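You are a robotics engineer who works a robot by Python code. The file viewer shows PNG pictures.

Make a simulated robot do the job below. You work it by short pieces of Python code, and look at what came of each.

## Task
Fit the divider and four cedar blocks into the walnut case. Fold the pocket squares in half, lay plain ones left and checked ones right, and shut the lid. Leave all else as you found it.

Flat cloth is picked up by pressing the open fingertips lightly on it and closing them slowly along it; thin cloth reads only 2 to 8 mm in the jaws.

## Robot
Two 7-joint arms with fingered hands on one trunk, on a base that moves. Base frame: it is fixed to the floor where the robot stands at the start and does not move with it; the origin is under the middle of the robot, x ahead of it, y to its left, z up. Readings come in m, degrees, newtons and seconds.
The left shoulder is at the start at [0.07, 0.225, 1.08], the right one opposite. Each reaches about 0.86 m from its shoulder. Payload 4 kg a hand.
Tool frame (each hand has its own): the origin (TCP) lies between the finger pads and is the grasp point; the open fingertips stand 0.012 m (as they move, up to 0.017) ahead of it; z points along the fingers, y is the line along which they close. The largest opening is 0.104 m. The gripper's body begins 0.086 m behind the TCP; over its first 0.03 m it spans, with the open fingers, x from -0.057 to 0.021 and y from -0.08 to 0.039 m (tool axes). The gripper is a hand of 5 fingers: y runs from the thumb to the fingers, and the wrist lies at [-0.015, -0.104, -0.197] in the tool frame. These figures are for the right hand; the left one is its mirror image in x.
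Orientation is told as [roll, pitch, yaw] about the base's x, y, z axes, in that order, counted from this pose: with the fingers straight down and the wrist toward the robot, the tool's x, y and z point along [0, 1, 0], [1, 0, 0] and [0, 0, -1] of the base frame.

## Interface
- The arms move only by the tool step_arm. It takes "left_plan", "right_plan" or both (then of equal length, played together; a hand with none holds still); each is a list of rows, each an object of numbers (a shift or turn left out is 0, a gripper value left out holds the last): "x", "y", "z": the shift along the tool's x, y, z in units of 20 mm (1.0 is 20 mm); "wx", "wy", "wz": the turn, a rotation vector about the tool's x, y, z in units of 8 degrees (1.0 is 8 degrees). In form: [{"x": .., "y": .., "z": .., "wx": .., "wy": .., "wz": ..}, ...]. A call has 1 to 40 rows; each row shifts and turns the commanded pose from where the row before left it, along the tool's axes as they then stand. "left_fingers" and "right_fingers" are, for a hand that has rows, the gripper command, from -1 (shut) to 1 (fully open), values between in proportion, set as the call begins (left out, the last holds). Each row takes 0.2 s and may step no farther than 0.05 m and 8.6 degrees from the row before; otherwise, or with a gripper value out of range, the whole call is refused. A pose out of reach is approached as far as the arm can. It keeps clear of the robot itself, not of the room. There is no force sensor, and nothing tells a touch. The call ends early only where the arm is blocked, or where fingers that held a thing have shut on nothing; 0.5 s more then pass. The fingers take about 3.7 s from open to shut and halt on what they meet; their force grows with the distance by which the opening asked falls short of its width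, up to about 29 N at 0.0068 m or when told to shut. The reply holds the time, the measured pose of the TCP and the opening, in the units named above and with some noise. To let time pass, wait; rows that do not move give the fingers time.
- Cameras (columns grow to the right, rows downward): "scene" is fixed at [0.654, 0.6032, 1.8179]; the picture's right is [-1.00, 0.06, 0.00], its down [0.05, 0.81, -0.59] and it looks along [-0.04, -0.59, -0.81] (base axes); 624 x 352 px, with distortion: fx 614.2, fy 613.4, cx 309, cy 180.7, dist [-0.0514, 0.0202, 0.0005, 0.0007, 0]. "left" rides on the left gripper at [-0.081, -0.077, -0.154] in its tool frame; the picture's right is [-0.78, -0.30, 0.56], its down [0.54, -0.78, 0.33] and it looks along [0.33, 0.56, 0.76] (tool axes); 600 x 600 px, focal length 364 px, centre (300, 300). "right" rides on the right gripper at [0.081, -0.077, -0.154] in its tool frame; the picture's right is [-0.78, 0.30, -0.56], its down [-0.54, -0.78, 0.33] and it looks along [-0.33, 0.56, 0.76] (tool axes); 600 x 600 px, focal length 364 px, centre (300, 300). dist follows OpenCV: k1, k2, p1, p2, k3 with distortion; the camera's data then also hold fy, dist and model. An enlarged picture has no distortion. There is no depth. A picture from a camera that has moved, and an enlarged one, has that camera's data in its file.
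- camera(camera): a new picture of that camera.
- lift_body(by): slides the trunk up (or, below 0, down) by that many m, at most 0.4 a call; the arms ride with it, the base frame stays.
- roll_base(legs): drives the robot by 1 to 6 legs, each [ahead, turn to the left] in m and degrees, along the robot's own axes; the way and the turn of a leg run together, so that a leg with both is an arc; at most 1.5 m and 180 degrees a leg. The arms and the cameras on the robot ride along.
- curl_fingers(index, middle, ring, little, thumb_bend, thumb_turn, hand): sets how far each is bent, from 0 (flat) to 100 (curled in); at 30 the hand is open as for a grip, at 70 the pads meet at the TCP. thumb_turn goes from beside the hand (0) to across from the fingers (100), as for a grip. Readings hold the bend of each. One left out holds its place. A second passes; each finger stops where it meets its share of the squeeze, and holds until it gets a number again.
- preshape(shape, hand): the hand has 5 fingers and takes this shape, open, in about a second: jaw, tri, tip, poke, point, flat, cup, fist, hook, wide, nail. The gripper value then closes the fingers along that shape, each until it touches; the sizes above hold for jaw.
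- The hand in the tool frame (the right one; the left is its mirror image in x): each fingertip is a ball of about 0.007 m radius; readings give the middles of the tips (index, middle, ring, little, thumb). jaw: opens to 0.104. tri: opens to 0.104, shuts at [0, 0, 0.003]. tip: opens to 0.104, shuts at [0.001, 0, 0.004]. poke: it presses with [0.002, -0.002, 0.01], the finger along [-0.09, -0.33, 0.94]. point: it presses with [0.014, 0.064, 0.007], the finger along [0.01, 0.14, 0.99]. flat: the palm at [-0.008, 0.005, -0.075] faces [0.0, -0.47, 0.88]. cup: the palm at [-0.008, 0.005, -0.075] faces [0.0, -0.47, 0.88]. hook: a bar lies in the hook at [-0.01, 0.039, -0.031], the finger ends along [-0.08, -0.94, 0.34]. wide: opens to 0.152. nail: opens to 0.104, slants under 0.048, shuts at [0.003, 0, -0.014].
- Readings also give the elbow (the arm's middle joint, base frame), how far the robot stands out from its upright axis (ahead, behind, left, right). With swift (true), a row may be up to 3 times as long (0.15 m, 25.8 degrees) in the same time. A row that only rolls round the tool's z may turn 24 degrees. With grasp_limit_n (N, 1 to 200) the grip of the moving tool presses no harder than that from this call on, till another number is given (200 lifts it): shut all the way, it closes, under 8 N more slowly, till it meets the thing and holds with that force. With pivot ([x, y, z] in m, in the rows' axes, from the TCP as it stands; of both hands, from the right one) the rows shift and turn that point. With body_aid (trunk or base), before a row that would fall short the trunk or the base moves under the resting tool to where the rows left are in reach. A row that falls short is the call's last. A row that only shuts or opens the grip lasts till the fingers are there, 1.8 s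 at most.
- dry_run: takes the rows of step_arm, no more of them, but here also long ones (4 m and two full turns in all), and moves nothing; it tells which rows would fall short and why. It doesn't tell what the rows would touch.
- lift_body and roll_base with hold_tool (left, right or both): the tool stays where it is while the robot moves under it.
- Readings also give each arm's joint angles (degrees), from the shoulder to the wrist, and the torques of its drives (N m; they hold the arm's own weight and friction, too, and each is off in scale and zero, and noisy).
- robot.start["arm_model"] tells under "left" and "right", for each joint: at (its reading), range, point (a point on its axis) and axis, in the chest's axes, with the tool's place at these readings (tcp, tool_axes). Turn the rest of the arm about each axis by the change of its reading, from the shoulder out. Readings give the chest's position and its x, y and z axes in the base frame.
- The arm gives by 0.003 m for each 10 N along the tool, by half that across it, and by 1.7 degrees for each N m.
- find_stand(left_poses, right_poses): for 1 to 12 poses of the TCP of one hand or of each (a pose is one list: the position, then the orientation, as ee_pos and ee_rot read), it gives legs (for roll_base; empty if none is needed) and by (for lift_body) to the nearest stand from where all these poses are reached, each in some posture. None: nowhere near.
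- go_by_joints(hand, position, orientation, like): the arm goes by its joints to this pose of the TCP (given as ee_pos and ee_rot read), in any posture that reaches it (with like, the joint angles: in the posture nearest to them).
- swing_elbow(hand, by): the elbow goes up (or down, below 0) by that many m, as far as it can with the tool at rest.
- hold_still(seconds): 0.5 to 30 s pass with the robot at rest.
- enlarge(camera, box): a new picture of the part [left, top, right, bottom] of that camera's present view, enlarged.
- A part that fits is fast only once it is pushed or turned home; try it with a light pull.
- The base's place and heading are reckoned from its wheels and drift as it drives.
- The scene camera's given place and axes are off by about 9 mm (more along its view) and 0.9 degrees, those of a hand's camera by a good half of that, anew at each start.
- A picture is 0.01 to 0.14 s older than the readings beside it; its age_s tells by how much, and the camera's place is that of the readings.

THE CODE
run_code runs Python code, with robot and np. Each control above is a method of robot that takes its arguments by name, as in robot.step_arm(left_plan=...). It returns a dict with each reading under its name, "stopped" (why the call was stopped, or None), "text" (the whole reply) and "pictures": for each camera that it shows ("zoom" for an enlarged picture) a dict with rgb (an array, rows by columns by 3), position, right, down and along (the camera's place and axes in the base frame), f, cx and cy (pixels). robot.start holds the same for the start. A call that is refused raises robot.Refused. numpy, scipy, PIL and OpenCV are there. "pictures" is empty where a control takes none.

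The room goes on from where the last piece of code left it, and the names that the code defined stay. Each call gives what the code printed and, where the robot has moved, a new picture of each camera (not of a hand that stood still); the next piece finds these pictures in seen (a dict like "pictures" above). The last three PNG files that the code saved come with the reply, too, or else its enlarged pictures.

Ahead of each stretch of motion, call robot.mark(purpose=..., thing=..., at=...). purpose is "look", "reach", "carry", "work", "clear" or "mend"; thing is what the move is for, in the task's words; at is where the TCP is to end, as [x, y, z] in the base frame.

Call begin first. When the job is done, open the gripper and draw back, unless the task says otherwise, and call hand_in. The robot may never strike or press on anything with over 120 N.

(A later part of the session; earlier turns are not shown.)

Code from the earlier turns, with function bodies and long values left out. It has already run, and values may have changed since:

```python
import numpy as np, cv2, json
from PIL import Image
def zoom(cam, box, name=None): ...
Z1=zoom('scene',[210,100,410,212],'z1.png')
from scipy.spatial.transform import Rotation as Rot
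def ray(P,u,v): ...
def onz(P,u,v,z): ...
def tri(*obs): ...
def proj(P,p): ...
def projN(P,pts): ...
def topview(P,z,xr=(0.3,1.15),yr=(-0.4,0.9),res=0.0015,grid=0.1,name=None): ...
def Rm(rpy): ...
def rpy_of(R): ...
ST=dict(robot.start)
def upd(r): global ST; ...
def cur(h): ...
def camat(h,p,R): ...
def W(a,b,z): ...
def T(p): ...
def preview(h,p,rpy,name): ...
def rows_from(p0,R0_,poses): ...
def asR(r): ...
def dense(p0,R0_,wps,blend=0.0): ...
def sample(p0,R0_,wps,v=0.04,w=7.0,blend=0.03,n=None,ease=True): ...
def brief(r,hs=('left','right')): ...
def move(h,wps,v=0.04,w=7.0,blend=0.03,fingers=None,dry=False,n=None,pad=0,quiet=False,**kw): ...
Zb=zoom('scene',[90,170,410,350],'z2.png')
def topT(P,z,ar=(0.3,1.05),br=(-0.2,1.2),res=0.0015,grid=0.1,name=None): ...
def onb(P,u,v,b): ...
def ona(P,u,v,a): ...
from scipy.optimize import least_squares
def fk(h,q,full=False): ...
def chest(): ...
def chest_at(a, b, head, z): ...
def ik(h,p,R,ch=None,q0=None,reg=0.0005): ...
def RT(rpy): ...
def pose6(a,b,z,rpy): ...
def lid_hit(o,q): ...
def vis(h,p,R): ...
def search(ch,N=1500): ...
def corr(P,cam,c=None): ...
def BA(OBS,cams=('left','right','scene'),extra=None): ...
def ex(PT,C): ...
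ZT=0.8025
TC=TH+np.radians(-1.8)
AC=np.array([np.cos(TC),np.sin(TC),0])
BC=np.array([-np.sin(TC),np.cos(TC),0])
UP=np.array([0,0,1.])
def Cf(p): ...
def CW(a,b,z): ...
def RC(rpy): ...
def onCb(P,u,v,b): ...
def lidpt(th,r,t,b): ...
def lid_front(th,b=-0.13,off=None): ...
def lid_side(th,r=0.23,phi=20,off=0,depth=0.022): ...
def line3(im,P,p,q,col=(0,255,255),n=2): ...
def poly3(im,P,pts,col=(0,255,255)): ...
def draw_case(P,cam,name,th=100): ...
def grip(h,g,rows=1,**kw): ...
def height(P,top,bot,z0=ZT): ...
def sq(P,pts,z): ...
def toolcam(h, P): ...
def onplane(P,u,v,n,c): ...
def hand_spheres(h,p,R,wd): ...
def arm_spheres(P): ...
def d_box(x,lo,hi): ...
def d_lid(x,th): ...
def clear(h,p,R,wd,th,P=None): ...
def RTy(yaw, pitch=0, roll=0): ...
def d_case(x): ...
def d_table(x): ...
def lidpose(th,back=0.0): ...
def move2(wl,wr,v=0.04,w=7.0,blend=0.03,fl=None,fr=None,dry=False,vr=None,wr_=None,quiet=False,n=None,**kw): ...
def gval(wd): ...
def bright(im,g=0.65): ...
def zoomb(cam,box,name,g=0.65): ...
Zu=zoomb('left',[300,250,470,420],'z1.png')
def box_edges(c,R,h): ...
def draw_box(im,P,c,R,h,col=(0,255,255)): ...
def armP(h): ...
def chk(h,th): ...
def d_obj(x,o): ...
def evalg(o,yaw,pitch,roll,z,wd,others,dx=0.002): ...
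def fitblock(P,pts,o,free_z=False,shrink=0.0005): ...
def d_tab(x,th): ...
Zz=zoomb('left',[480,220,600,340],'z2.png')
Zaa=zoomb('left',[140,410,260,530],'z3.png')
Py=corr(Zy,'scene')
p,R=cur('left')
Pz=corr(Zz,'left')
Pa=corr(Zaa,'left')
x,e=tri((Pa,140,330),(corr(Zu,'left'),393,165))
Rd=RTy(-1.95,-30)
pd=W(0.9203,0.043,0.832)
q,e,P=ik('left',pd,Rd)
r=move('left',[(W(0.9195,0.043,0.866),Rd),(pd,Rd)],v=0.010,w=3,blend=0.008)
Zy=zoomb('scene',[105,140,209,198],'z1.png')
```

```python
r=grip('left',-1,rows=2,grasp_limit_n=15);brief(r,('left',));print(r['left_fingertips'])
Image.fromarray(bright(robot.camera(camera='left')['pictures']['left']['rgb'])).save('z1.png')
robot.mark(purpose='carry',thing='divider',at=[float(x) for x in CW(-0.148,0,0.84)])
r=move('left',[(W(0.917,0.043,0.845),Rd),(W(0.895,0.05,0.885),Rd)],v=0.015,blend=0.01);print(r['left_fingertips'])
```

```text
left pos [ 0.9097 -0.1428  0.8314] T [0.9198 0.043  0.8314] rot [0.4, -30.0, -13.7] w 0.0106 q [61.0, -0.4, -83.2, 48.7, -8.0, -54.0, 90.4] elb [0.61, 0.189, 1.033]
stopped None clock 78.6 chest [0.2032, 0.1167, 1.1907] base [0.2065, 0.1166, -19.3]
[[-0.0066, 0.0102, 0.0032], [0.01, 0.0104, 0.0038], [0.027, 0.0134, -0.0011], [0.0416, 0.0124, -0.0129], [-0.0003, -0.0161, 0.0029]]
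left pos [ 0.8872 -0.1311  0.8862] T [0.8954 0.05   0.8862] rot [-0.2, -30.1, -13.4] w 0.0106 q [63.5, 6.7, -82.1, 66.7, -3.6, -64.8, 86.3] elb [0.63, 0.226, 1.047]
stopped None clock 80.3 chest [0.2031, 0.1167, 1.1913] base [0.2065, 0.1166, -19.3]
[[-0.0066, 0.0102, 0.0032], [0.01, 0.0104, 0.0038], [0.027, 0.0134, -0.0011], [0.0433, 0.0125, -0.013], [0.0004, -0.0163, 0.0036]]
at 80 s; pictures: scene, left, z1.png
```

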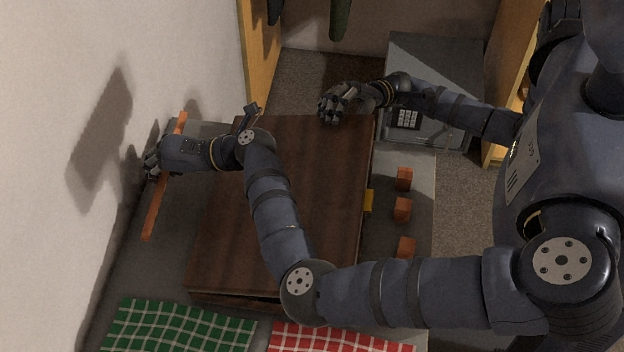

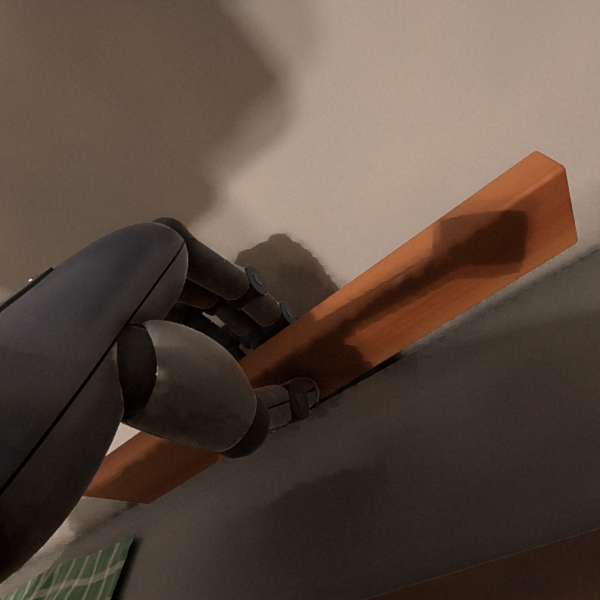

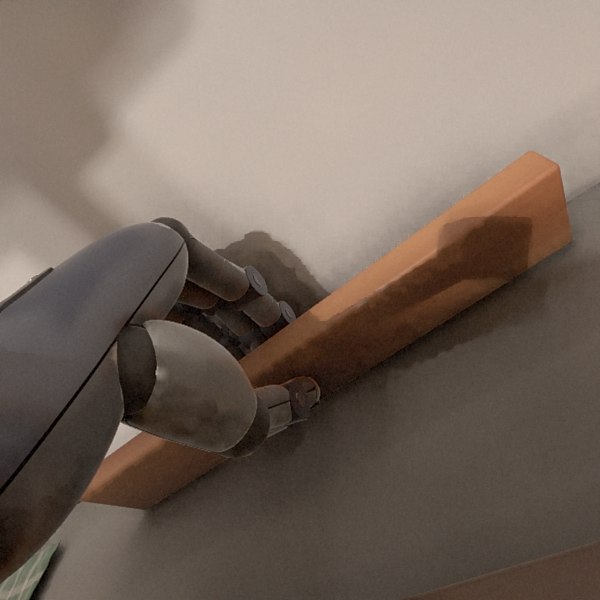

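```python
Rw=RC([0,-3,-90])
wps=[(W(0.80,0.10,0.965),RTy(-8,-18)),(W(0.72,0.26,0.975),RTy(-55,-8)),(W(0.665,0.385,0.95),Rw)]
r=move('left',wps,dry=True,v=0.035,w=6)
assert 'every row' in r['text']
r=move('left',wps,v=0.035,w=6,blend=0.05);print(r['left_fingertips'])
r=move('right',[lidpose(t) for t in range(14,101,2)],v=0.02,w=5,blend=0,dry=True)
```

```text
19 every row is in reach
left fingertips at the last pose, as now bent (base frame): [[0.721, 0.235, 0.946], [0.737, 0.231, 0.946], [0.753, 0.225, 0.951], [0.769, 0.222, 0.963], [0.733, 0.259, 0.946]]
left pos [0.7291 0.2436 0.9505] T [0.6652 0.3852 0.9505] rot [0.1, -3.2, -103.5] w 0.0101 q [66.3, 73.5, -70.3, 102.4, 118.4, -67.8, -64.1] elb [0.545, 0.565, 1.153]
stopped None clock 84.6 chest [0.2031, 0.1169, 1.1913] base [0.2065, 0.1166, -19.3]
[[-0.0066, 0.0102, 0.0032], [0.01, 0.0104, 0.0038], [0.027, 0.0134, -0.0011], [0.0433, 0.0125, -0.013], [0.0004, -0.0163, 0.0036]]
20 every row is in reach
right fingertips at the last pose, as now bent (base frame): [[0.843, -0.264, 1.038], [0.838, -0.27, 1.023], [0.833, -0.28, 1.01], [0.823, -0.296, 0.998], [0.8, -0.257, 1.044]]
at 85 s; pictures: scene, left
```

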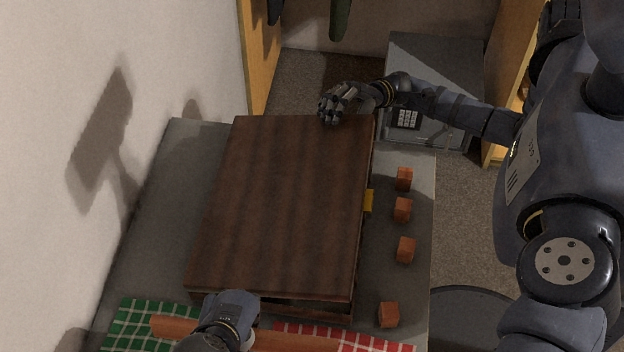

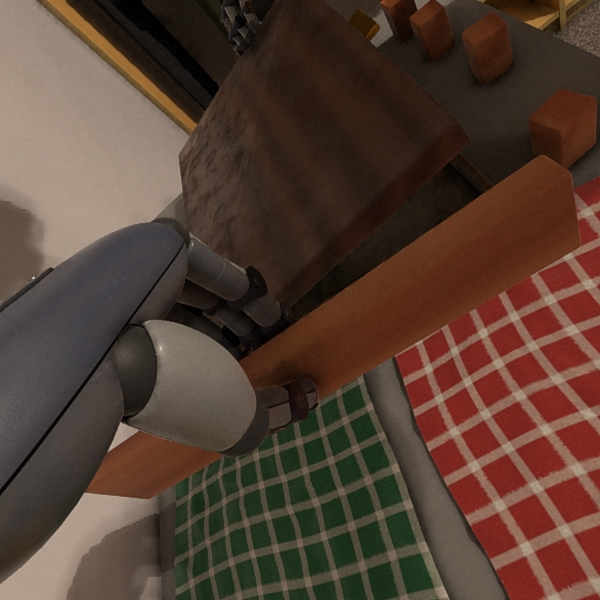

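```python
robot.mark(purpose='work',thing='lid',at=[float(x) for x in lidpose(101.5)[0]])
r=move('right',[lidpose(t) for t in range(14,101,2)]+[lidpose(101.5)],v=0.019,w=5,blend=0);print(r['right_fingertips'],r['right_joint torques'])
draw_case(robot.camera(camera='scene')['pictures']['scene'],'scene','z1.png',th=100)
```

```text
right pos [ 0.8259 -0.2658  1.0387] T [ 0.8625 -0.0943  1.0387] rot [65.3, 15.3, -13.2] w 0.0299 q [62.9, 25.1, -29.2, 49.6, 90.5, -71.0, 27.5] elb [0.414, -0.334, 1.069]
stopped None clock 89.3 chest [0.2027, 0.1167, 1.1916] base [0.2064, 0.1166, -19.3]
[[0.0058, 0.0219, 0.0038], [-0.0114, 0.0209, 0.0043], [-0.0272, 0.0219, -0.0003], [-0.0427, 0.0243, -0.0122], [0.0, -0.0252, 0.0029]] [19.24, 2.04, 5.45, 3.91, 0.58, 1.15, 0.02]
at 89 s; pictures: scene, right, z1.png
```

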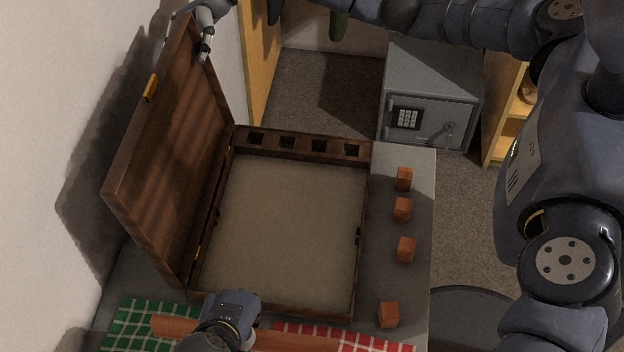

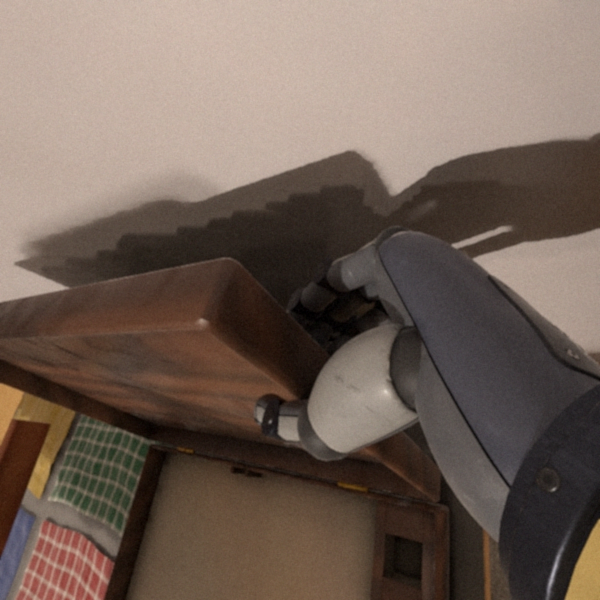

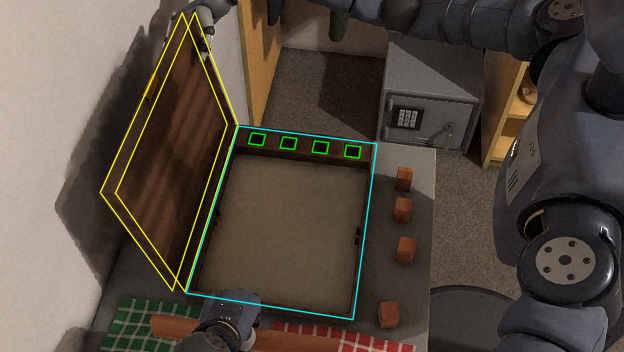

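```python
print(r['text'])
print(T(lidpose(101.5)[0]),rpy_of(lidpose(101.5)[1]))
Zb2=zoom('scene',[90,170,410,350]);Z1b=zoom('scene',[210,100,410,212])
def blendimg(a,b):
    ga=cv2.cvtColor(a,cv2.COLOR_RGB2GRAY).astype(float);gb=cv2.cvtColor(b,cv2.COLOR_RGB2GRAY).astype(float)
    ga=ga/ga.mean()*100;gb=gb/gb.mean()*100
    return np.clip(np.dstack([ga,gb,gb]),0,255).astype(np.uint8)
Image.fromarray(blendimg(Zb['rgb'],Zb2['rgb'])).resize((1248,700)).save('z1.png');Image.fromarray(blendimg(Z1['rgb'],Z1b['rgb'])).resize((1248,700)).save('z2.png')
```

```text
clock: 89.3
left_ee_pos: [0.7289, 0.243, 0.9504]
left_ee_rot: [0.1, -3.1, -103.5]
left_gripper_width: 0.0101
left_shape: jaw
left_bend: [68.0, 68.0, 67.0, 68.0, 64.0, 100.0]
left_fingertips: [[-0.0066, 0.0102, 0.0032], [0.01, 0.0104, 0.0038], [0.027, 0.0134, -0.0011], [0.0433, 0.0125, -0.013], [0.0004, -0.0163, 0.0036]]
left_joint angles: [66.3, 73.4, -70.3, 102.4, 118.3, -67.7, -64.0]
left_joint torques: [11.92, 5.3, 7.53, 0.96, 0.72, 0.51, -0.01]
left_elbow: [0.546, 0.565, 1.153]
right_ee_pos: [0.8259, -0.2658, 1.0387]
right_ee_rot: [65.3, 15.3, -13.2]
right_gripper_width: 0.0299
right_shape: jaw
right_bend: [59.0, 59.0, 59.0, 59.0, 58.0, 100.0]
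right_fingertips: [[0.0058, 0.0219, 0.0038], [-0.0114, 0.0209, 0.0043], [-0.0272, 0.0219, -0.0003], [-0.0427, 0.0243, -0.0122], [0.0, -0.0252, 0.0029]]
right_joint angles: [62.9, 25.1, -29.2, 49.6, 90.5, -71.0, 27.5]
right_joint torques: [19.24, 2.04, 5.45, 3.91, 0.58, 1.15, 0.02]
right_elbow: [0.414, -0.334, 1.069]
right joints allow a turn about the tool's z of: [50.0, -40.0]
trunk travel left (down, up): [-0.686, 0.254]
robot x, y, heading: [0.2064, 0.1166, -19.3]
stands out: [0.78, 0.27, 0.6, 0.43]
chest position: [0.2027, 0.1167, 1.1916]
chest axes: [[0.9442, -0.3294, 0.0008], [0.3294, 0.9442, -0.0001], [-0.0007, 0.0003, 1.0]]
[ 0.8533 -0.0934  1.0615] [ 65.   11.5 -13.4]
at 89 s; pictures: z1.png, z2.png
```

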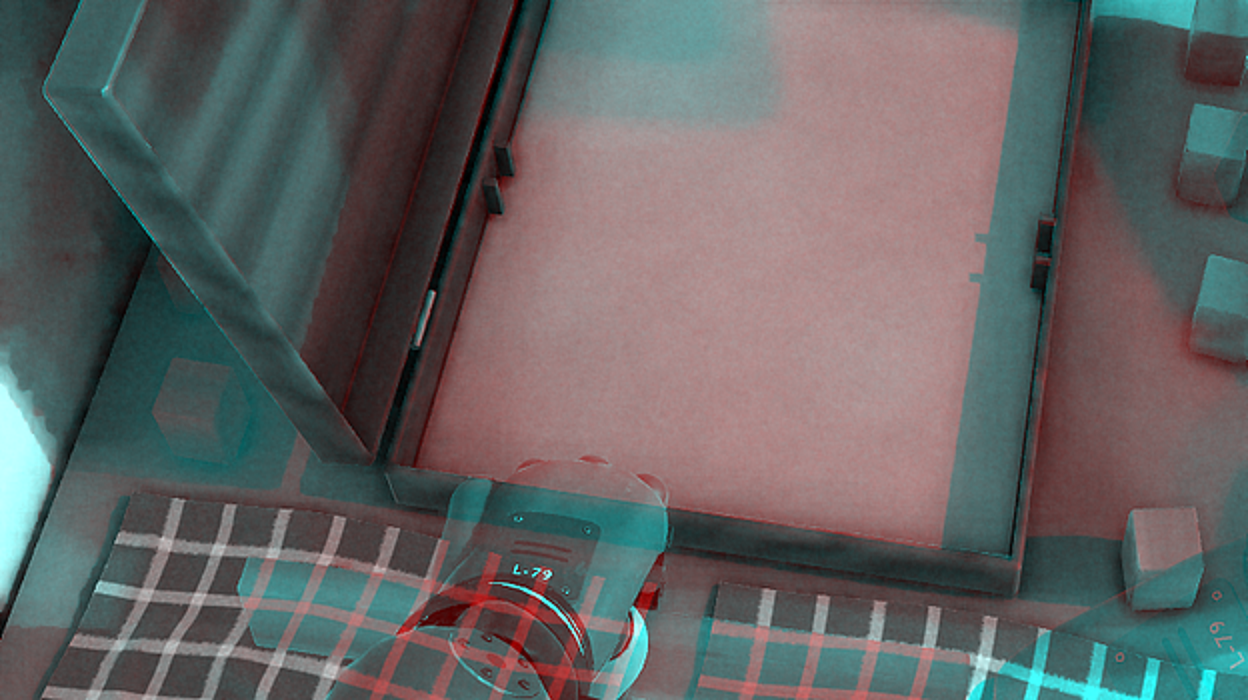

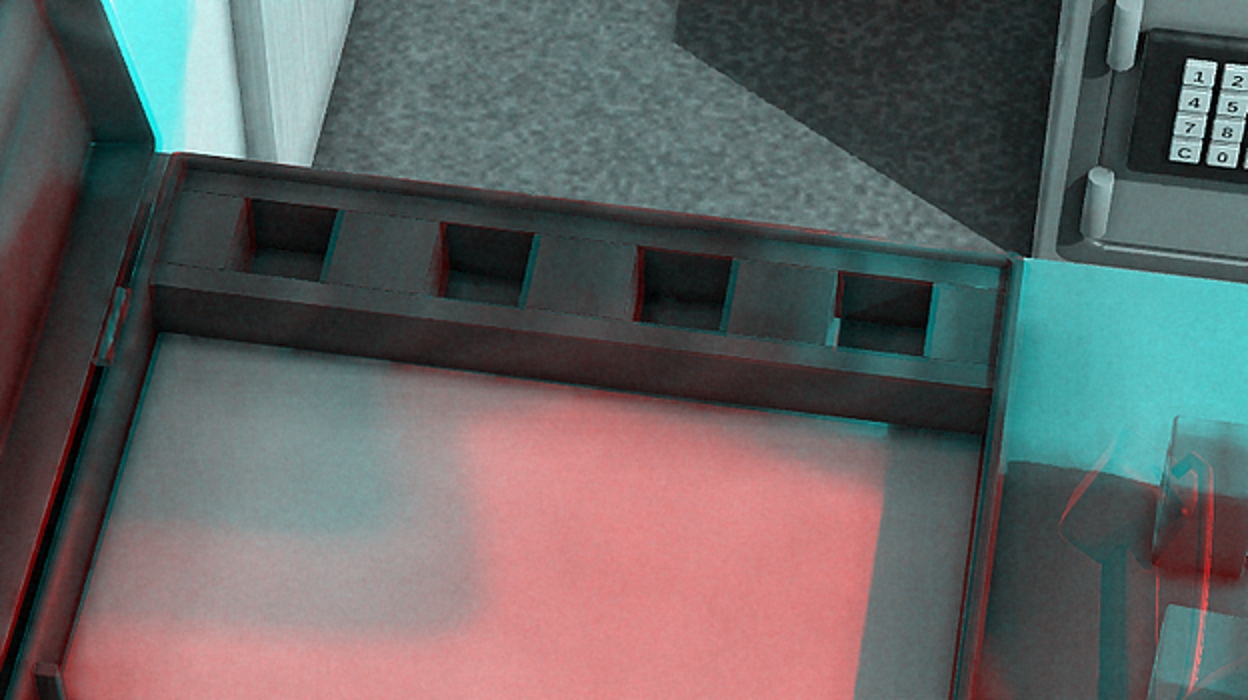

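```python
p,R=cur('right')
robot.mark(purpose='clear',thing='lid',at=[float(x) for x in p-R[:,2]*0.08])
r=move('right',[(p-AC*0.008,R)],v=0.004,fingers=gval(0.05),ease=None) if False else move('right',[(p-AC*0.007,R)],v=0.002,fingers=gval(0.05))
p,R=cur('right')
r=move('right',[(p-R[:,2]*0.075,R)],v=0.03)
Rr=RTy(90);pr=W(0.435,-0.035,0.915)
wr=[(W(0.66,-0.19,1.04),RTy(40,5,35)),(W(0.47,-0.06,0.96),RTy(85)),(pr,Rr)]
wl=[(CW(-0.155,0.12,0.94),Rw),(CW(-0.148,0.003,0.895),Rw)]
r=move2(wl,wr,dry=True)
```

```text
right pos [ 0.8203 -0.2645  1.0378] T [ 0.8567 -0.0942  1.0378] rot [65.3, 15.3, -13.2] w 0.0493 q [61.4, 26.2, -28.9, 52.7, 90.6, -70.9, 28.9] elb [0.408, -0.338, 1.063]
stopped None clock 90.7 chest [0.2038, 0.1164, 1.1916] base [0.2065, 0.1166, -19.3]
right pos [ 0.8127 -0.3329  1.0684] T [ 0.863  -0.1627  1.0684] rot [65.3, 15.2, -13.1] w 0.0493 q [70.9, 26.8, -27.1, 35.8, 92.0, -78.6, 19.1] elb [0.421, -0.347, 1.111]
stopped None clock 92.0 chest [0.2038, 0.1163, 1.1916] base [0.2065, 0.1166, -19.3]
19 every row is in reach
left fingertips at the last pose, as now bent (base frame): [[0.652, -0.031, 0.891], [0.669, -0.036, 0.891], [0.683, -0.042, 0.896], [0.699, -0.044, 0.908], [0.664, -0.007, 0.891]]
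right fingertips at the last pose, as now bent (base frame): [[0.419, -0.089, 0.912], [0.435, -0.092, 0.912], [0.451, -0.096, 0.916], [0.466, -0.096, 0.928], [0.412, -0.153, 0.913]]
at 92 s; pictures: scene, right
```

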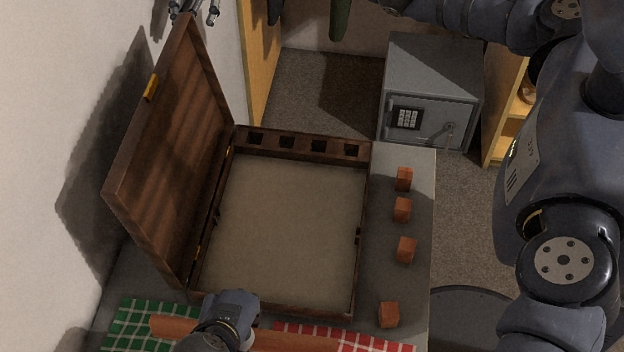

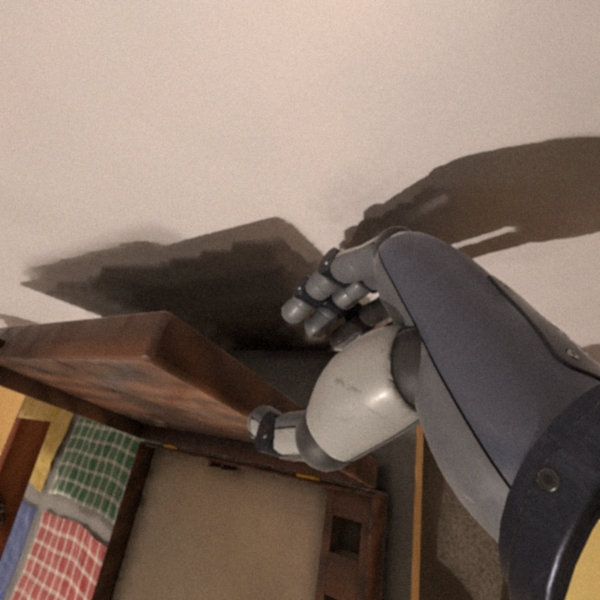

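```python
ZrN=zoomb('scene',[310,207,414,266],'z1.png',0.55)
ZrF=zoomb('scene',[166,185,270,244],'z2.png',0.55)
ZsA=zoomb('scene',[230,115,380,200],'z3.png',0.55)
```

```text
at 92 s; pictures: z1.png, z2.png, z3.png
```

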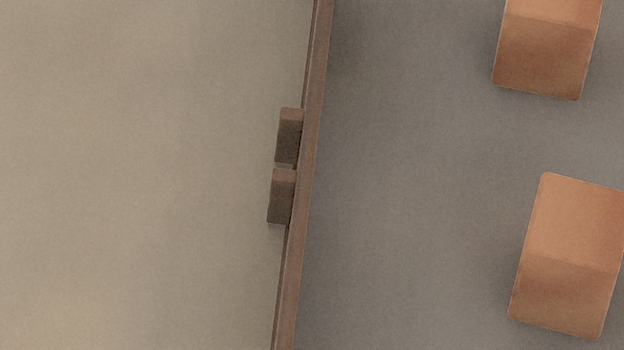

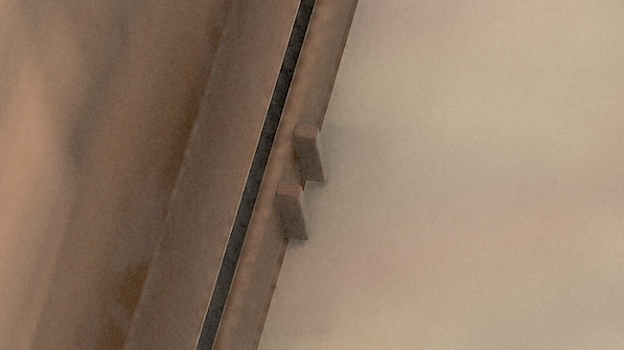

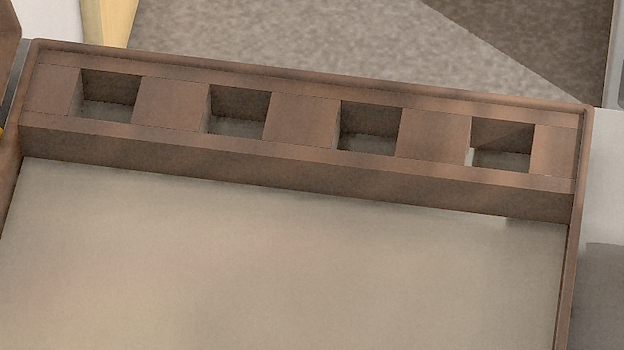

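```python
ZdR=zoomb('left',[480,140,600,260],'z1.png')
ZdL=zoomb('left',[60,400,180,520],'z2.png')
ZdS=zoomb('scene',[140,285,260,352],'z3.png')
TdR=toolcam('left',ZdR);TdL=toolcam('left',ZdL);TdS=toolcam('left',dict(ZdS));POSE_d=cur('left')
```

```text
at 92 s; pictures: z1.png, z2.png, z3.png
```

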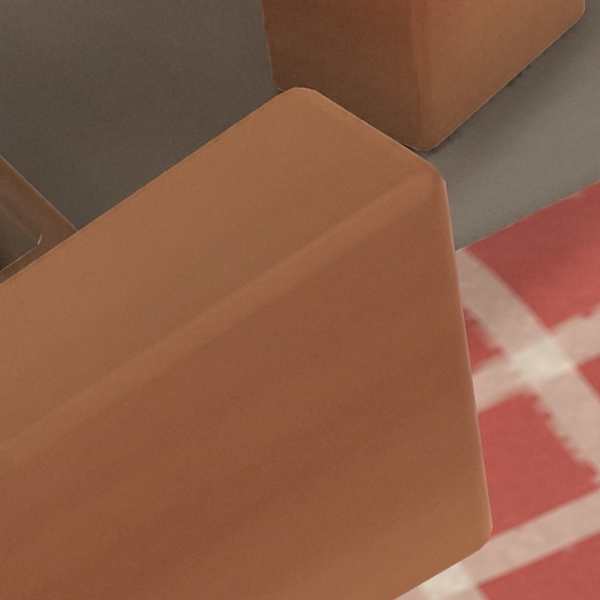

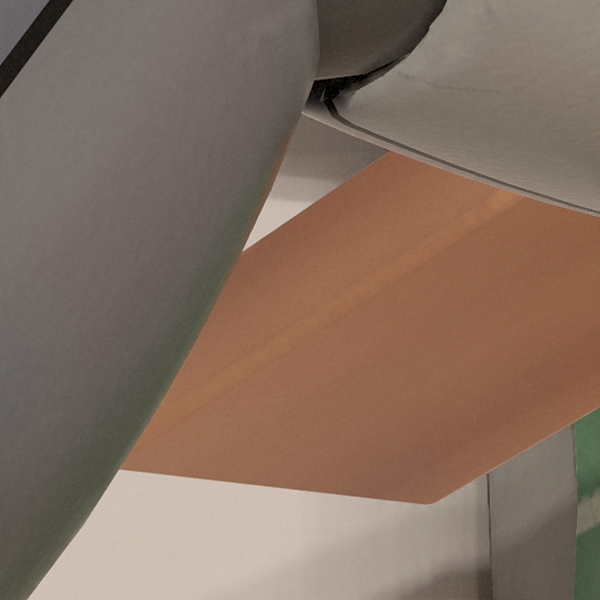

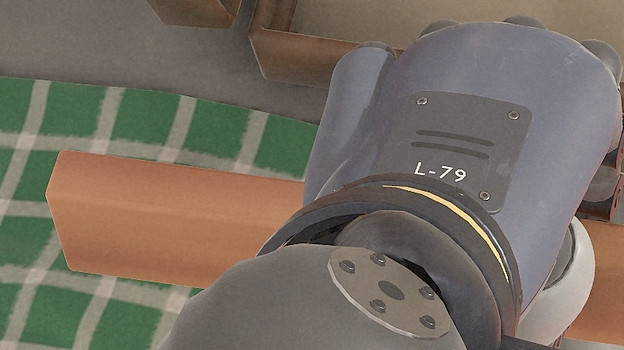

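```python
def sd_box(X,h):
    d=np.abs(X)-h
    return np.linalg.norm(np.maximum(d,0),axis=-1)+np.minimum(d.max(-1),0)
def ray_sd(O,D,c,R,h,rr):
    o=(O-c)@R;d=D@R;t0=-(o*d).sum(1);L_=np.linalg.norm(h)*1.2
    lo=t0-L_;hi=t0+L_
    for i in range(45):
        m1=lo+(hi-lo)*0.382;m2=lo+(hi-lo)*0.618
        f1=sd_box(o+d*m1[:,None],h-rr);f2=sd_box(o+d*m2[:,None],h-rr)
        k=f1<f2;hi=np.where(k,m2,hi);lo=np.where(k,lo,m1)
    return sd_box(o+d*((lo+hi)/2)[:,None],h-rr)-rr
def rays(P,pts):
    rs=[ray(P,u,v) for u,v in pts];return np.array([x[0] for x in rs]),np.array([x[1] for x in rs])
def snap(P,segs,n=8,k=7):
    # refine hand-picked outline segments to the strongest colour edge
    from scipy.ndimage import map_coordinates,gaussian_filter
    im=gaussian_filter(P['rgb'].astype(float),(1.2,1.2,0));out=[]
    for a,b in segs:
        a=np.array(a,float);b=np.array(b,float);t=(b-a)/np.linalg.norm(b-a);nn=np.array([-t[1],t[0]]);ss=np.arange(-k,k+.01,.25)
        L_=np.linalg.norm(b-a)
        for f in np.linspace(0.05,0.95,n):
            c=a+(b-a)*f;g=0
            for o in np.linspace(-1,1,7)*min(6,L_/n/2):
                X=c+o*t+ss[:,None]*nn
                g=g+np.stack([map_coordinates(im[...,ch],[X[:,1],X[:,0]],order=1,mode='nearest') for ch in range(3)],1)
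            gr=np.linalg.norm(np.gradient(g,axis=0),axis=1);w=np.maximum(gr-0.7*gr.max(),0)
            i=np.argmax(gr);w[np.abs(ss-ss[i])>2]=0
            out.append(c+nn*(ss@w/w.sum()))
    return np.array(out)
def fitbox(obs,c0,R0_,h,rr=0.0015,sp=0.01,sr=0.2,free_h=None,extra=None,verbose=True):
    OD=[rays(P,p) for P,p,sg in obs];O=np.vstack([x[0] for x in OD]);D=np.vstack([x[1] for x in OD]);S=np.concatenate([np.full(len(p),sg) for P,p,sg in obs])
    def mk(x): return c0+x[:3]*1e-3,R0_@Rot.from_rotvec(x[3:6]*1e-2).as_matrix(),h+x[6:9]*1e-3
    fh=np.array(free_h if free_h is not None else [1e-6]*3)
    def res(x):
        c,R,hh=mk(x);o=[ray_sd(O,D,c,R,hh,rr)/S,x[:3]*1e-3/sp,x[3:6]*1e-2/sr,x[6:9]*1e-3/fh]
        if extra: o.append(extra(c,R,hh))
        return np.concatenate(o)
    s=least_squares(res,np.zeros(9),loss='soft_l1',diff_step=None,x_scale=1.0,jac='3-point')
    c,R,hh=mk(s.x)
    if verbose:
        i=0;cov=np.linalg.pinv(s.jac.T@s.jac)
        e=ray_sd(O,D,c,R,hh,rr)*1e3
        for P,p,sg in obs: print('  res mm mean %.2f rms %.2f'%(e[i:i+len(p)].mean(),np.sqrt((e[i:i+len(p)]**2).mean())));i+=len(p)
        print('  sd mm',np.sqrt(np.diag(cov))[:3].round(2),'deg',np.degrees(np.sqrt(np.diag(cov))[3:6]*1e-2).round(2),'size',2*hh)
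    return c,R,hh
pR=snap(ZdR,[((0,277),(275,98)),((325,95),(425,158)),((447,200),(490,510)),((475,557),(402,597))])
pL=snap(ZdL,[((250,247),(385,156)),((128,470),(415,502)),((450,497),(595,410))])
pS=snap(ZdS,[((70,151),(300,181)),((57,158),(47,190)),((47,205),(68,262)),((80,272),(200,288))])
p,R=cur('left')
HD=np.array([0.1405,0.0075,0.022])
c0=p+R@np.array([0.005,-0.003,0.007])
for obs in([(corr(ZdR,'left'),pR,1e-4),(corr(ZdL,'left'),pL,1e-4)],[(corr(ZdR,'left'),pR,1e-4),(corr(ZdL,'left'),pL,1e-4),(corr(ZdS,'scene'),pS,1e-3)]):
    c,Rdv,hh=fitbox(obs,c0,R,HD,free_h=[1e-6,5e-4,5e-4])
    print(R.T@(c-p),Rot.from_matrix(R.T@Rdv).as_rotvec(degrees=True))
PN=corr(ZrN,'scene');PF=corr(ZrF,'scene')
print('near ribs',[Cf(onz(PN,u,v,0.8345)) for u,v in[(281,107),(304,109),(280,119),(273,168),(296,170),(272,180)]])
print('far ribs',[Cf(onz(PF,u,v,0.8345)) for u,v in[(296,124),(319,127),(316,138),(279,183),(301,185),(298,197)]])
```

```text
res mm mean -0.00 rms 0.03
  res mm mean 0.01 rms 0.05
  sd mm [0.12 0.07 0.16] deg [0.18 0.06 0.04] size [0.281  0.0154 0.0456]
[ 0.0058 -0.0034  0.0022] [ 9.5663  0.8606 -1.504 ]
  res mm mean 0.00 rms 0.04
  res mm mean -0.00 rms 0.05
  res mm mean -0.98 rms 1.86
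  sd mm [0.13 0.07 0.17] deg [0.18 0.07 0.04] size [0.281  0.0155 0.0456]
[ 0.0057 -0.0033  0.0023] [ 9.565   0.9207 -1.5455]
near ribs [array([-0.2811, -0.0159,  0.8345]), array([-0.2885, -0.0163,  0.8345]), array([-0.2814, -0.0113,  0.8345]), array([-0.2814,  0.0072,  0.8345]), array([-0.2886,  0.0067,  0.8345]), array([-0.2816,  0.0116,  0.8345])]
far ribs [array([-0.0052, -0.0135,  0.8345]), array([-0.013 , -0.0136,  0.8345]), array([-0.0131, -0.0092,  0.8345]), array([-0.0057,  0.0098,  0.8345]), array([-0.0129,  0.0093,  0.8345]), array([-0.0131,  0.014 ,  0.8345])]
at 92 s; pictures: none, as the robot has not moved
```

```python
p,R=cur('left');cD=R.T@(c-p);RD=R.T@Rdv
def hand_for(cw,Rw_,ct,Rt):
    Rh=Rw_@Rt.T;return cw-Rh@ct,Rh
Rtar=RC([0,0,-89.5])
ph,Rh=hand_for(CW(-0.147,-0.001,0.8355+0.014+0.0225),Rtar,cD,RD);print(T(ph),rpy_of(Rh))
wl=[(ph+BC*0.11+UP*0.045-AC*0.008,Rh),(ph+UP*0.025-AC*0.003,Rh),(ph,Rh)]
robot.mark(purpose='carry',thing='divider',at=[float(x) for x in ph-UP*0.04])
r=move2(wl,wr,blend=0.03,fr=gval(0.046));print(chk('left',100),chk('right',100))
```

```text
[0.6471 0.1034 0.8749] [  -0.7988   -9.576  -104.3822]
left pos [ 0.6539 -0.0282  0.8744] T [0.6462 0.1039 0.8744] rot [-1.0, -9.7, -104.6] w 0.01 q [65.6, 38.1, -82.8, 100.6, 95.1, -44.5, -34.6] elb [0.64, 0.401, 1.082]
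right pos [ 0.4185 -0.1214  0.916 ] T [ 0.4344 -0.0348  0.916 ] rot [0.1, -0.1, 78.1] w 0.0458 q [16.3, 57.1, -26.4, 140.6, 86.7, -80.0, -37.0] elb [0.172, -0.399, 1.018]
stopped None clock 96.3 chest [0.2036, 0.1161, 1.1916] base [0.2065, 0.1166, -19.3]
{'hand_lid': 0.113, 'wall': 0.243, 'table': 0.06, 'arm_lid': 0.129} {'hand_lid': 0.324, 'wall': 0.466, 'table': 0.103, 'arm_lid': 0.345}
at 96 s; pictures: scene, right, left
```

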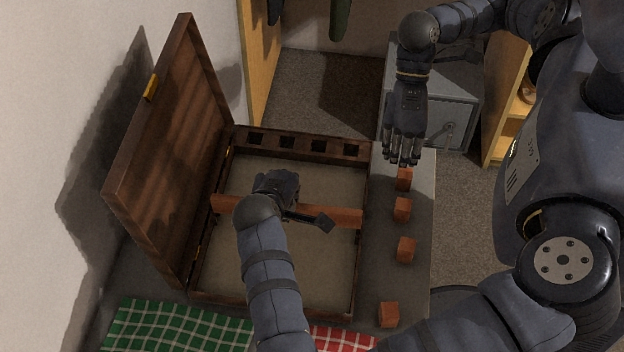

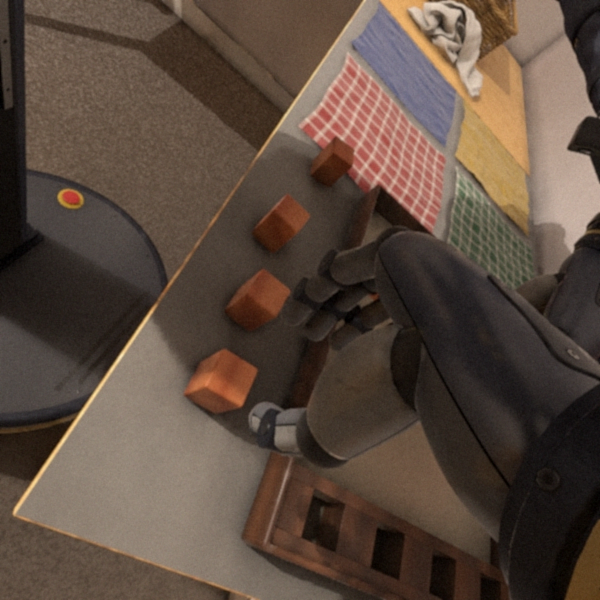

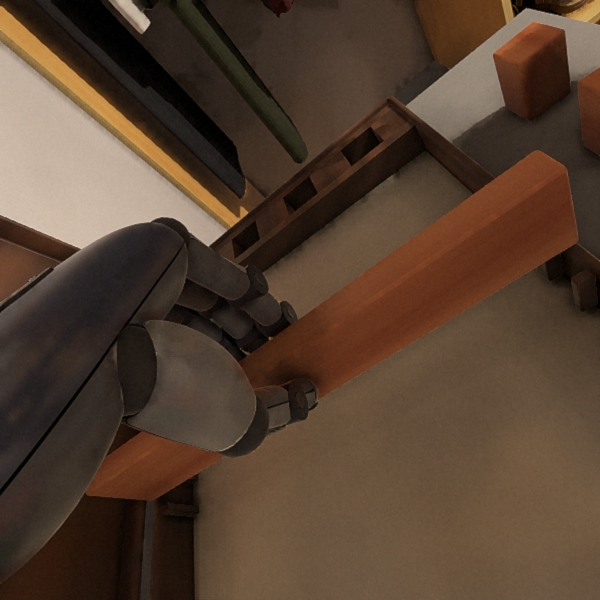

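```python
V10=dict(seen)
ZA=zoomb('left',[490,205,600,315],'z1.png',0.5)
ZB=zoomb('left',[110,450,220,560],'z2.png',0.5)
ZC=zoomb('left',[480,140,600,260],'z3.png',0.6)
```

```text
at 96 s; pictures: z1.png, z2.png, z3.png
```

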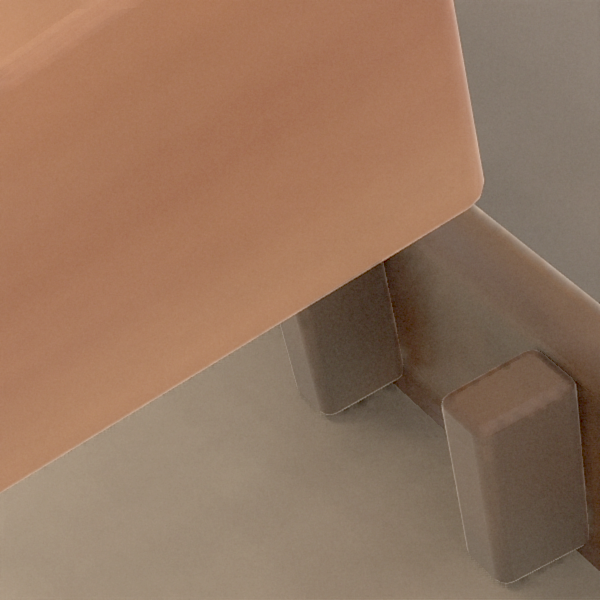

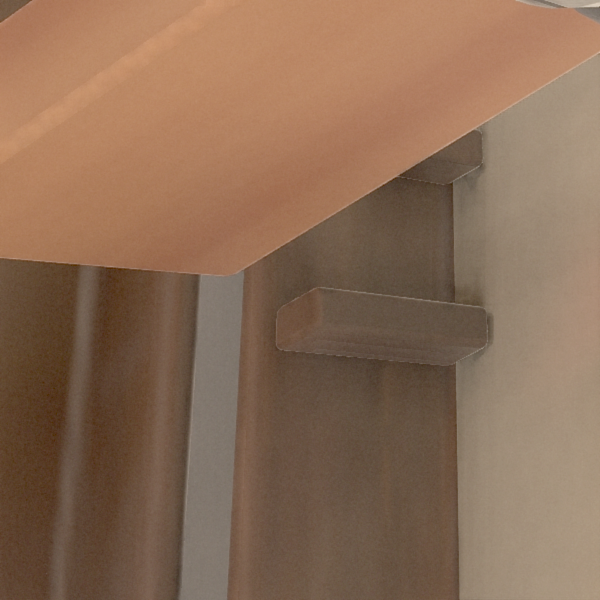

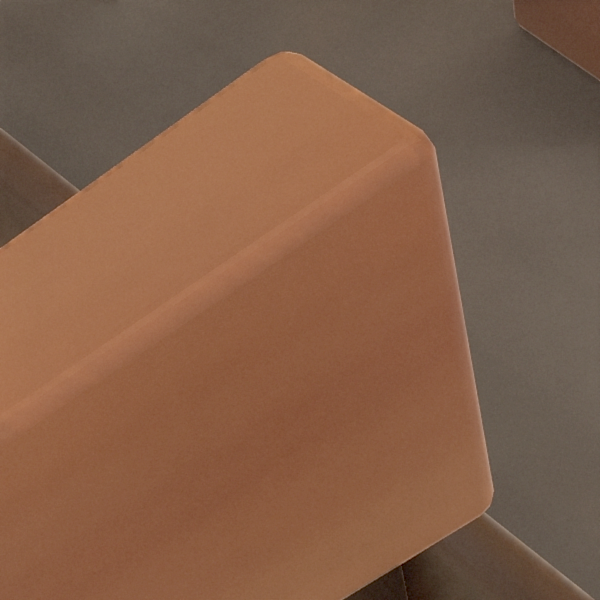

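```python
ZD=zoomb('scene',[305,195,409,254],'z1.png',0.55)
ZE=zoomb('scene',[166,178,270,237],'z2.png',0.55)
ZF=zoomb('left',[220,80,430,290],'z3.png',0.5)
```

```text
at 96 s; pictures: z1.png, z2.png, z3.png
```

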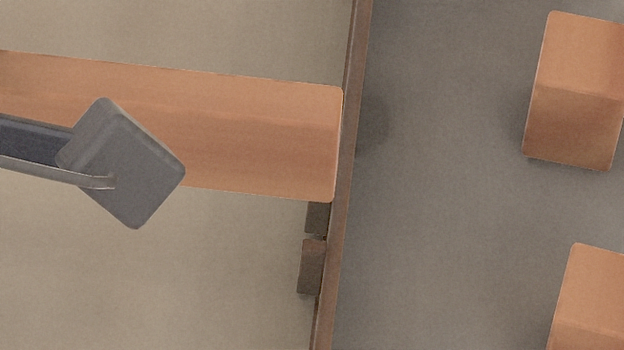

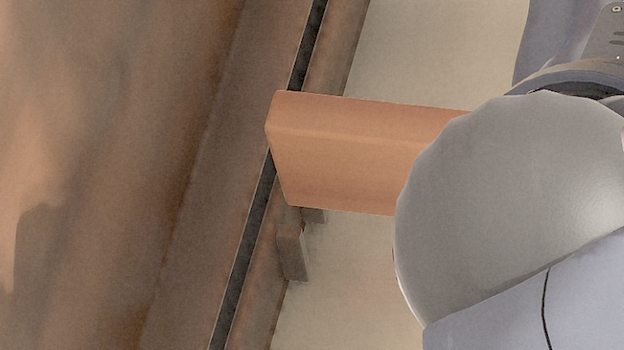

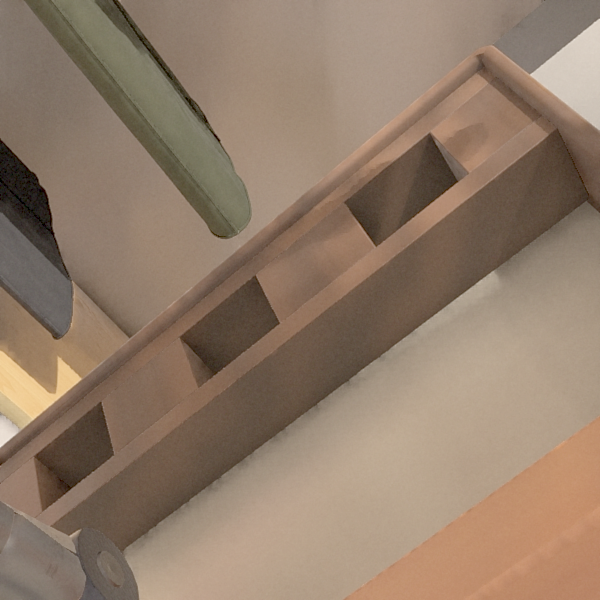

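```python
def multifit(objs,obs,x0,prior,scene_sd=(0.002,0.1),verbose=True):
    # objs: name -> function(x) -> (c,R,h,rr); obs: (name,cam,P,pts,sigma); x0/prior: dicts
    keys=list(x0);n=len(keys);sd=np.array([prior[k] for k in keys]);v0=np.array([x0[k] for k in keys],float)
    pre=[]
    for nm,cam,P,pts,sg in obs:
        Q=corr(P,cam);O,D=rays(Q,pts);pre.append((nm,cam,O,D,sg))
    piv=CW(-0.15,0,0.84)
    def unpack(z): return dict(zip(keys,v0+z[:n]*sd))
    def parts(z):
        x=unpack(z);out=[];dt=z[n:n+3]*scene_sd[0];dR=Rot.from_rotvec(z[n+3:n+6]*np.radians(scene_sd[1])).as_matrix()
        for nm in objs:
            Os=[];Ds=[];Ss=[]
            for m,cam,O,D,sg in pre:
                if m!=nm: continue
                if cam=='scene': O=(O-piv)@dR.T+piv+dt;D=D@dR.T
                Os.append(O);Ds.append(D);Ss.append(np.full(len(O),sg))
            if not Os: continue
            c,R,h,rr=objs[nm](x);S=np.concatenate(Ss)
            out.append((nm,ray_sd(np.vstack(Os),np.vstack(Ds),c,R,h,rr),S))
        return out
    def res(z): return np.concatenate([e/S for nm,e,S in parts(z)]+[z])
    s=least_squares(res,np.zeros(n+6),loss='soft_l1',diff_step=None,jac='2-point',max_nfev=60) if False else least_squares(res,np.zeros(n+6),loss='soft_l1',jac=lambda z:np.array([(res(z+d)-res(z-d))/2e-3 for d in np.eye(n+6)*1e-3]).T,max_nfev=25)
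    x=unpack(s.x);cov=np.linalg.pinv(s.jac.T@s.jac)
    if verbose:
        for nm,e,S in parts(s.x): print(' ',nm,'rms mm %.2f'%(1e3*np.sqrt((e**2).mean())),end=';')
        print('\n  scene shift',s.x[n:n+3]*scene_sd[0],s.x[n+3:]*scene_sd[1])
        print({k:(round(float(x[k]),4),round(float(np.sqrt(cov[i,i])*sd[i]),4)) for i,k in enumerate(keys)})
    return x
def casefr(x):
    R=Rot.from_euler('z',TC+np.radians(x['cyaw'])).as_matrix();return CW(x['ca'],x['cb'],0),R
def rib(i,j):
    def f(x):
        o,R=casefr(x);h=np.array([x['rl'],x['rt'],x['rh']])/2
        return o+R@np.array([i*(x['IL']/2-x['rl']/2),j*(x['gap']/2+x['rt']/2),x['rz']-x['rh']/2]),R,h,0.0007
    return f
def divider(x):
    o,R=casefr(x)
    return o+R@np.array([x['da'],x['db'],x['dz']]),R@Rot.from_rotvec([x['drx'],x['dry'],x['drz']],degrees=True).as_matrix(),np.array([x['dl'],x['dt'],x['dh']])/2,x['drr']
objs=dict(NL=rib(-1,1),NR=rib(-1,-1),FL=rib(1,1),FR=rib(1,-1),D=divider)
ribobs=[('NL','left',ZA,snap(ZA,[((446,400),(526,353)),((542,353),(571,377)),((577,390),(589,533)),((578,549),(514,581)),((498,578),(472,557)),((465,540),(443,415))],4,4),1.5e-4),
('NR','left',ZA,snap(ZA,[((385,268),(401,366)),((393,382),(339,412)),((299,383),(284,330))],4,4),1.5e-4),
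('FL','left',ZB,snap(ZB,[((282,306),(312,289)),((327,288),(478,307)),((488,317),(488,338)),((443,364),(287,350)),((276,341),(276,316))],4,4),1.5e-4),
('FR','left',ZB,snap(ZB,[((407,177),(440,183)),((454,181),(476,169)),((482,158),(482,138))],3,4),1.5e-4),
('NR','scene',ZrN,snap(ZrN,[((283,107),(301,109)),((280,113),(275,157)),((278,163),(293,165))],3,2.5),3e-4),
('NL','scene',ZrN,snap(ZrN,[((275,168),(293,170)),((272,173),(267,217)),((270,223),(286,225))],3,2.5),3e-4),
('FR','scene',ZrF,snap(ZrF,[((299,124),(316,126)),((320,132),(326,163)),((308,181),(322,182)),((294,142),(302,175))],3,2.5),3e-4),
('FL','scene',ZrF,snap(ZrF,[((282,183),(298,185)),((303,195),(309,224)),((290,239),(305,240)),((277,200),(285,233))],3,2.5),3e-4)]
divobs=[('D','left',ZC,snap(ZC,[((5,244),(270,58)),((308,59),(418,129)),((438,165),(490,475)),((476,518),(348,596))],5,5),1e-4),
('D','left',ZA,snap(ZA,[((463,210),(8,485))],5,5),1e-4),
('D','left',ZB,snap(ZB,[((8,259),(212,275)),((248,266),(592,57))],5,5),1e-4),
('D','scene',ZD,snap(ZD,[((8,50),(330,85)),((341,97),(334,188)),((192,188),(323,201))],5,4),2.5e-4),
('D','scene',ZE,snap(ZE,[((287,91),(458,110)),((272,99),(266,120)),((267,138),(283,196)),((294,206),(390,215))],4,4),2.5e-4)]
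x0=dict(ca=-0.147,cb=-0.001,cyaw=0.5,rl=0.008,rt=0.005,rh=0.024,IL=0.2833,gap=0.018,rz=0.8345,da=0,db=0,dz=0.872,drx=0,dry=0,drz=0,dl=0.281,dt=0.0153,dh=0.045,drr=0.0015)
pr_=dict(ca=.005,cb=.005,cyaw=1,rl=.002,rt=.002,rh=.003,IL=.003,gap=.002,rz=.003,da=.005,db=.005,dz=.005,drx=5,dry=2,drz=2,dl=.003,dt=.001,dh=.002,drr=.0003)
import time;t=time.time()
XF=multifit(objs,ribobs+divobs,x0,pr_);print(time.time()-t)
```

```text
NL rms mm 0.09;  NR rms mm 0.12;  FL rms mm 0.28;  FR rms mm 0.31;  D rms mm 0.10;
  scene shift [ 0.      0.0003 -0.0006] [ 0.429   0.0141 -0.5032]
{'ca': (-0.1471, 0.0002), 'cb': (-0.0004, 0.0002), 'cyaw': (0.0879, 0.0163), 'rl': (0.0081, 0.0001), 'rt': (0.0047, 0.0001), 'rh': (0.0278, 0.0002), 'IL': (0.2844, 0.0006), 'gap': (0.0182, 0.0001), 'rz': (0.8351, 0.0004), 'da': (-0.0011, 0.0001), 'db': (0.0001, 0.0002), 'dz': (0.8715, 0.0003), 'drx': (-0.9976, 0.2574), 'dry': (1.7684, 0.1096), 'drz': (0.3126, 0.0659), 'dl': (0.2804, 0.0006), 'dt': (0.0156, 0.0002), 'dh': (0.0456, 0.0003), 'drr': (0.0016, 0.0003)}
6.665918827056885
at 96 s; pictures: none, as the robot has not moved
```

```python
XF=multifit(objs,ribobs+divobs,x0,pr_,scene_sd=(0.004,1.0))
XL=multifit(objs,[o for o in ribobs+divobs if o[1]=='left'],x0,dict(pr_,IL=0.0005,dl=0.0005))
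p,R=cur('left');print(Cf(p+R@cD),Rot.from_matrix(RC([0,0,-90]).T@R@RD).as_rotvec(degrees=True))
print(ZA['position'],camat('left',p,R)['position'],ZA['along'],camat('left',p,R)['along'])
```

```text
NL rms mm 0.09;  NR rms mm 0.11;  FL rms mm 0.27;  FR rms mm 0.33;  D rms mm 0.08;
  scene shift [ 0.0001  0.     -0.0011] [ 0.5734  0.2801 -0.6883]
{'ca': (-0.1473, 0.0003), 'cb': (-0.0003, 0.0004), 'cyaw': (0.0878, 0.0166), 'rl': (0.008, 0.0001), 'rt': (0.0047, 0.0001), 'rh': (0.0278, 0.0002), 'IL': (0.2839, 0.0011), 'gap': (0.0181, 0.0001), 'rz': (0.8354, 0.0007), 'da': (-0.001, 0.0002), 'db': (0.0001, 0.0002), 'dz': (0.8717, 0.0005), 'drx': (-1.0212, 0.2621), 'dry': (1.8236, 0.1458), 'drz': (0.2762, 0.0869), 'dl': (0.2802, 0.001), 'dt': (0.0156, 0.0002), 'dh': (0.0455, 0.0003), 'drr': (0.0015, 0.0003)}
  NL rms mm 0.08;  NR rms mm 0.10;  FL rms mm 0.20;  FR rms mm 0.25;  D rms mm 0.03;
  scene shift [0. 0. 0.] [0. 0. 0.]
{'ca': (-0.1475, 0.0002), 'cb': (-0.0001, 0.0002), 'cyaw': (0.091, 0.0181), 'rl': (0.008, 0.0001), 'rt': (0.0047, 0.0001), 'rh': (0.0278, 0.0002), 'IL': (0.2833, 0.0005), 'gap': (0.0181, 0.0001), 'rz': (0.8358, 0.0003), 'da': (-0.0006, 0.0004), 'db': (-0.0004, 0.0004), 'dz': (0.8713, 0.0004), 'drx': (-1.0259, 0.2771), 'dry': (1.783, 0.2374), 'drz': (0.2957, 0.1405), 'dl': (0.281, 0.0005), 'dt': (0.0156, 0.0003), 'dh': (0.0456, 0.0003), 'drr': (0.0015, 0.0003)}
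[-0.1479 -0.0006  0.8715] [-0.1193 -0.2012 -0.2485]
[0.6031 0.0891 1.0141] [0.6026 0.0912 1.0143] [ 0.1405 -0.7361 -0.6623] [ 0.138  -0.7374 -0.6613]
at 96 s; pictures: none, as the robot has not moved
```

```python
def correct(h,x,dz,**kw):
    # move the held divider from its fitted pose onto the slot axis
    c,Rdv,hh,rr=divider(x);o,Rc=casefr(x)
    ct=o+Rc@np.array([0,0,x['dz']+dz]);dR=Rc@Rdv.T
    p,R=cur(h);return ct+dR@(p-c),dR@R
pt,Rt=correct('left',XF,-0.008);print(T(pt),rpy_of(Rt))
r=move('left',[(pt,Rt)],n=3)
ZA=zoomb('left',[490,190,600,300],'z1.png',0.5)
ZB=zoomb('left',[100,450,210,560],'z2.png',0.5)
ZC=zoomb('left',[480,140,600,260],'z3.png',0.6)
```

```text
[0.6471 0.1037 0.8662] [   0.8181   -8.6291 -105.1659]
left pos [ 0.655  -0.0287  0.8662] T [0.6474 0.1036 0.8662] rot [0.7, -8.3, -104.8] w 0.0098 q [65.7, 37.6, -83.9, 100.8, 91.8, -43.9, -33.1] elb [0.641, 0.399, 1.081]
stopped None clock 97.3 chest [0.2037, 0.116, 1.1916] base [0.2065, 0.1166, -19.3]
at 97 s; pictures: scene, left, z1.png, z2.png, z3.png
```

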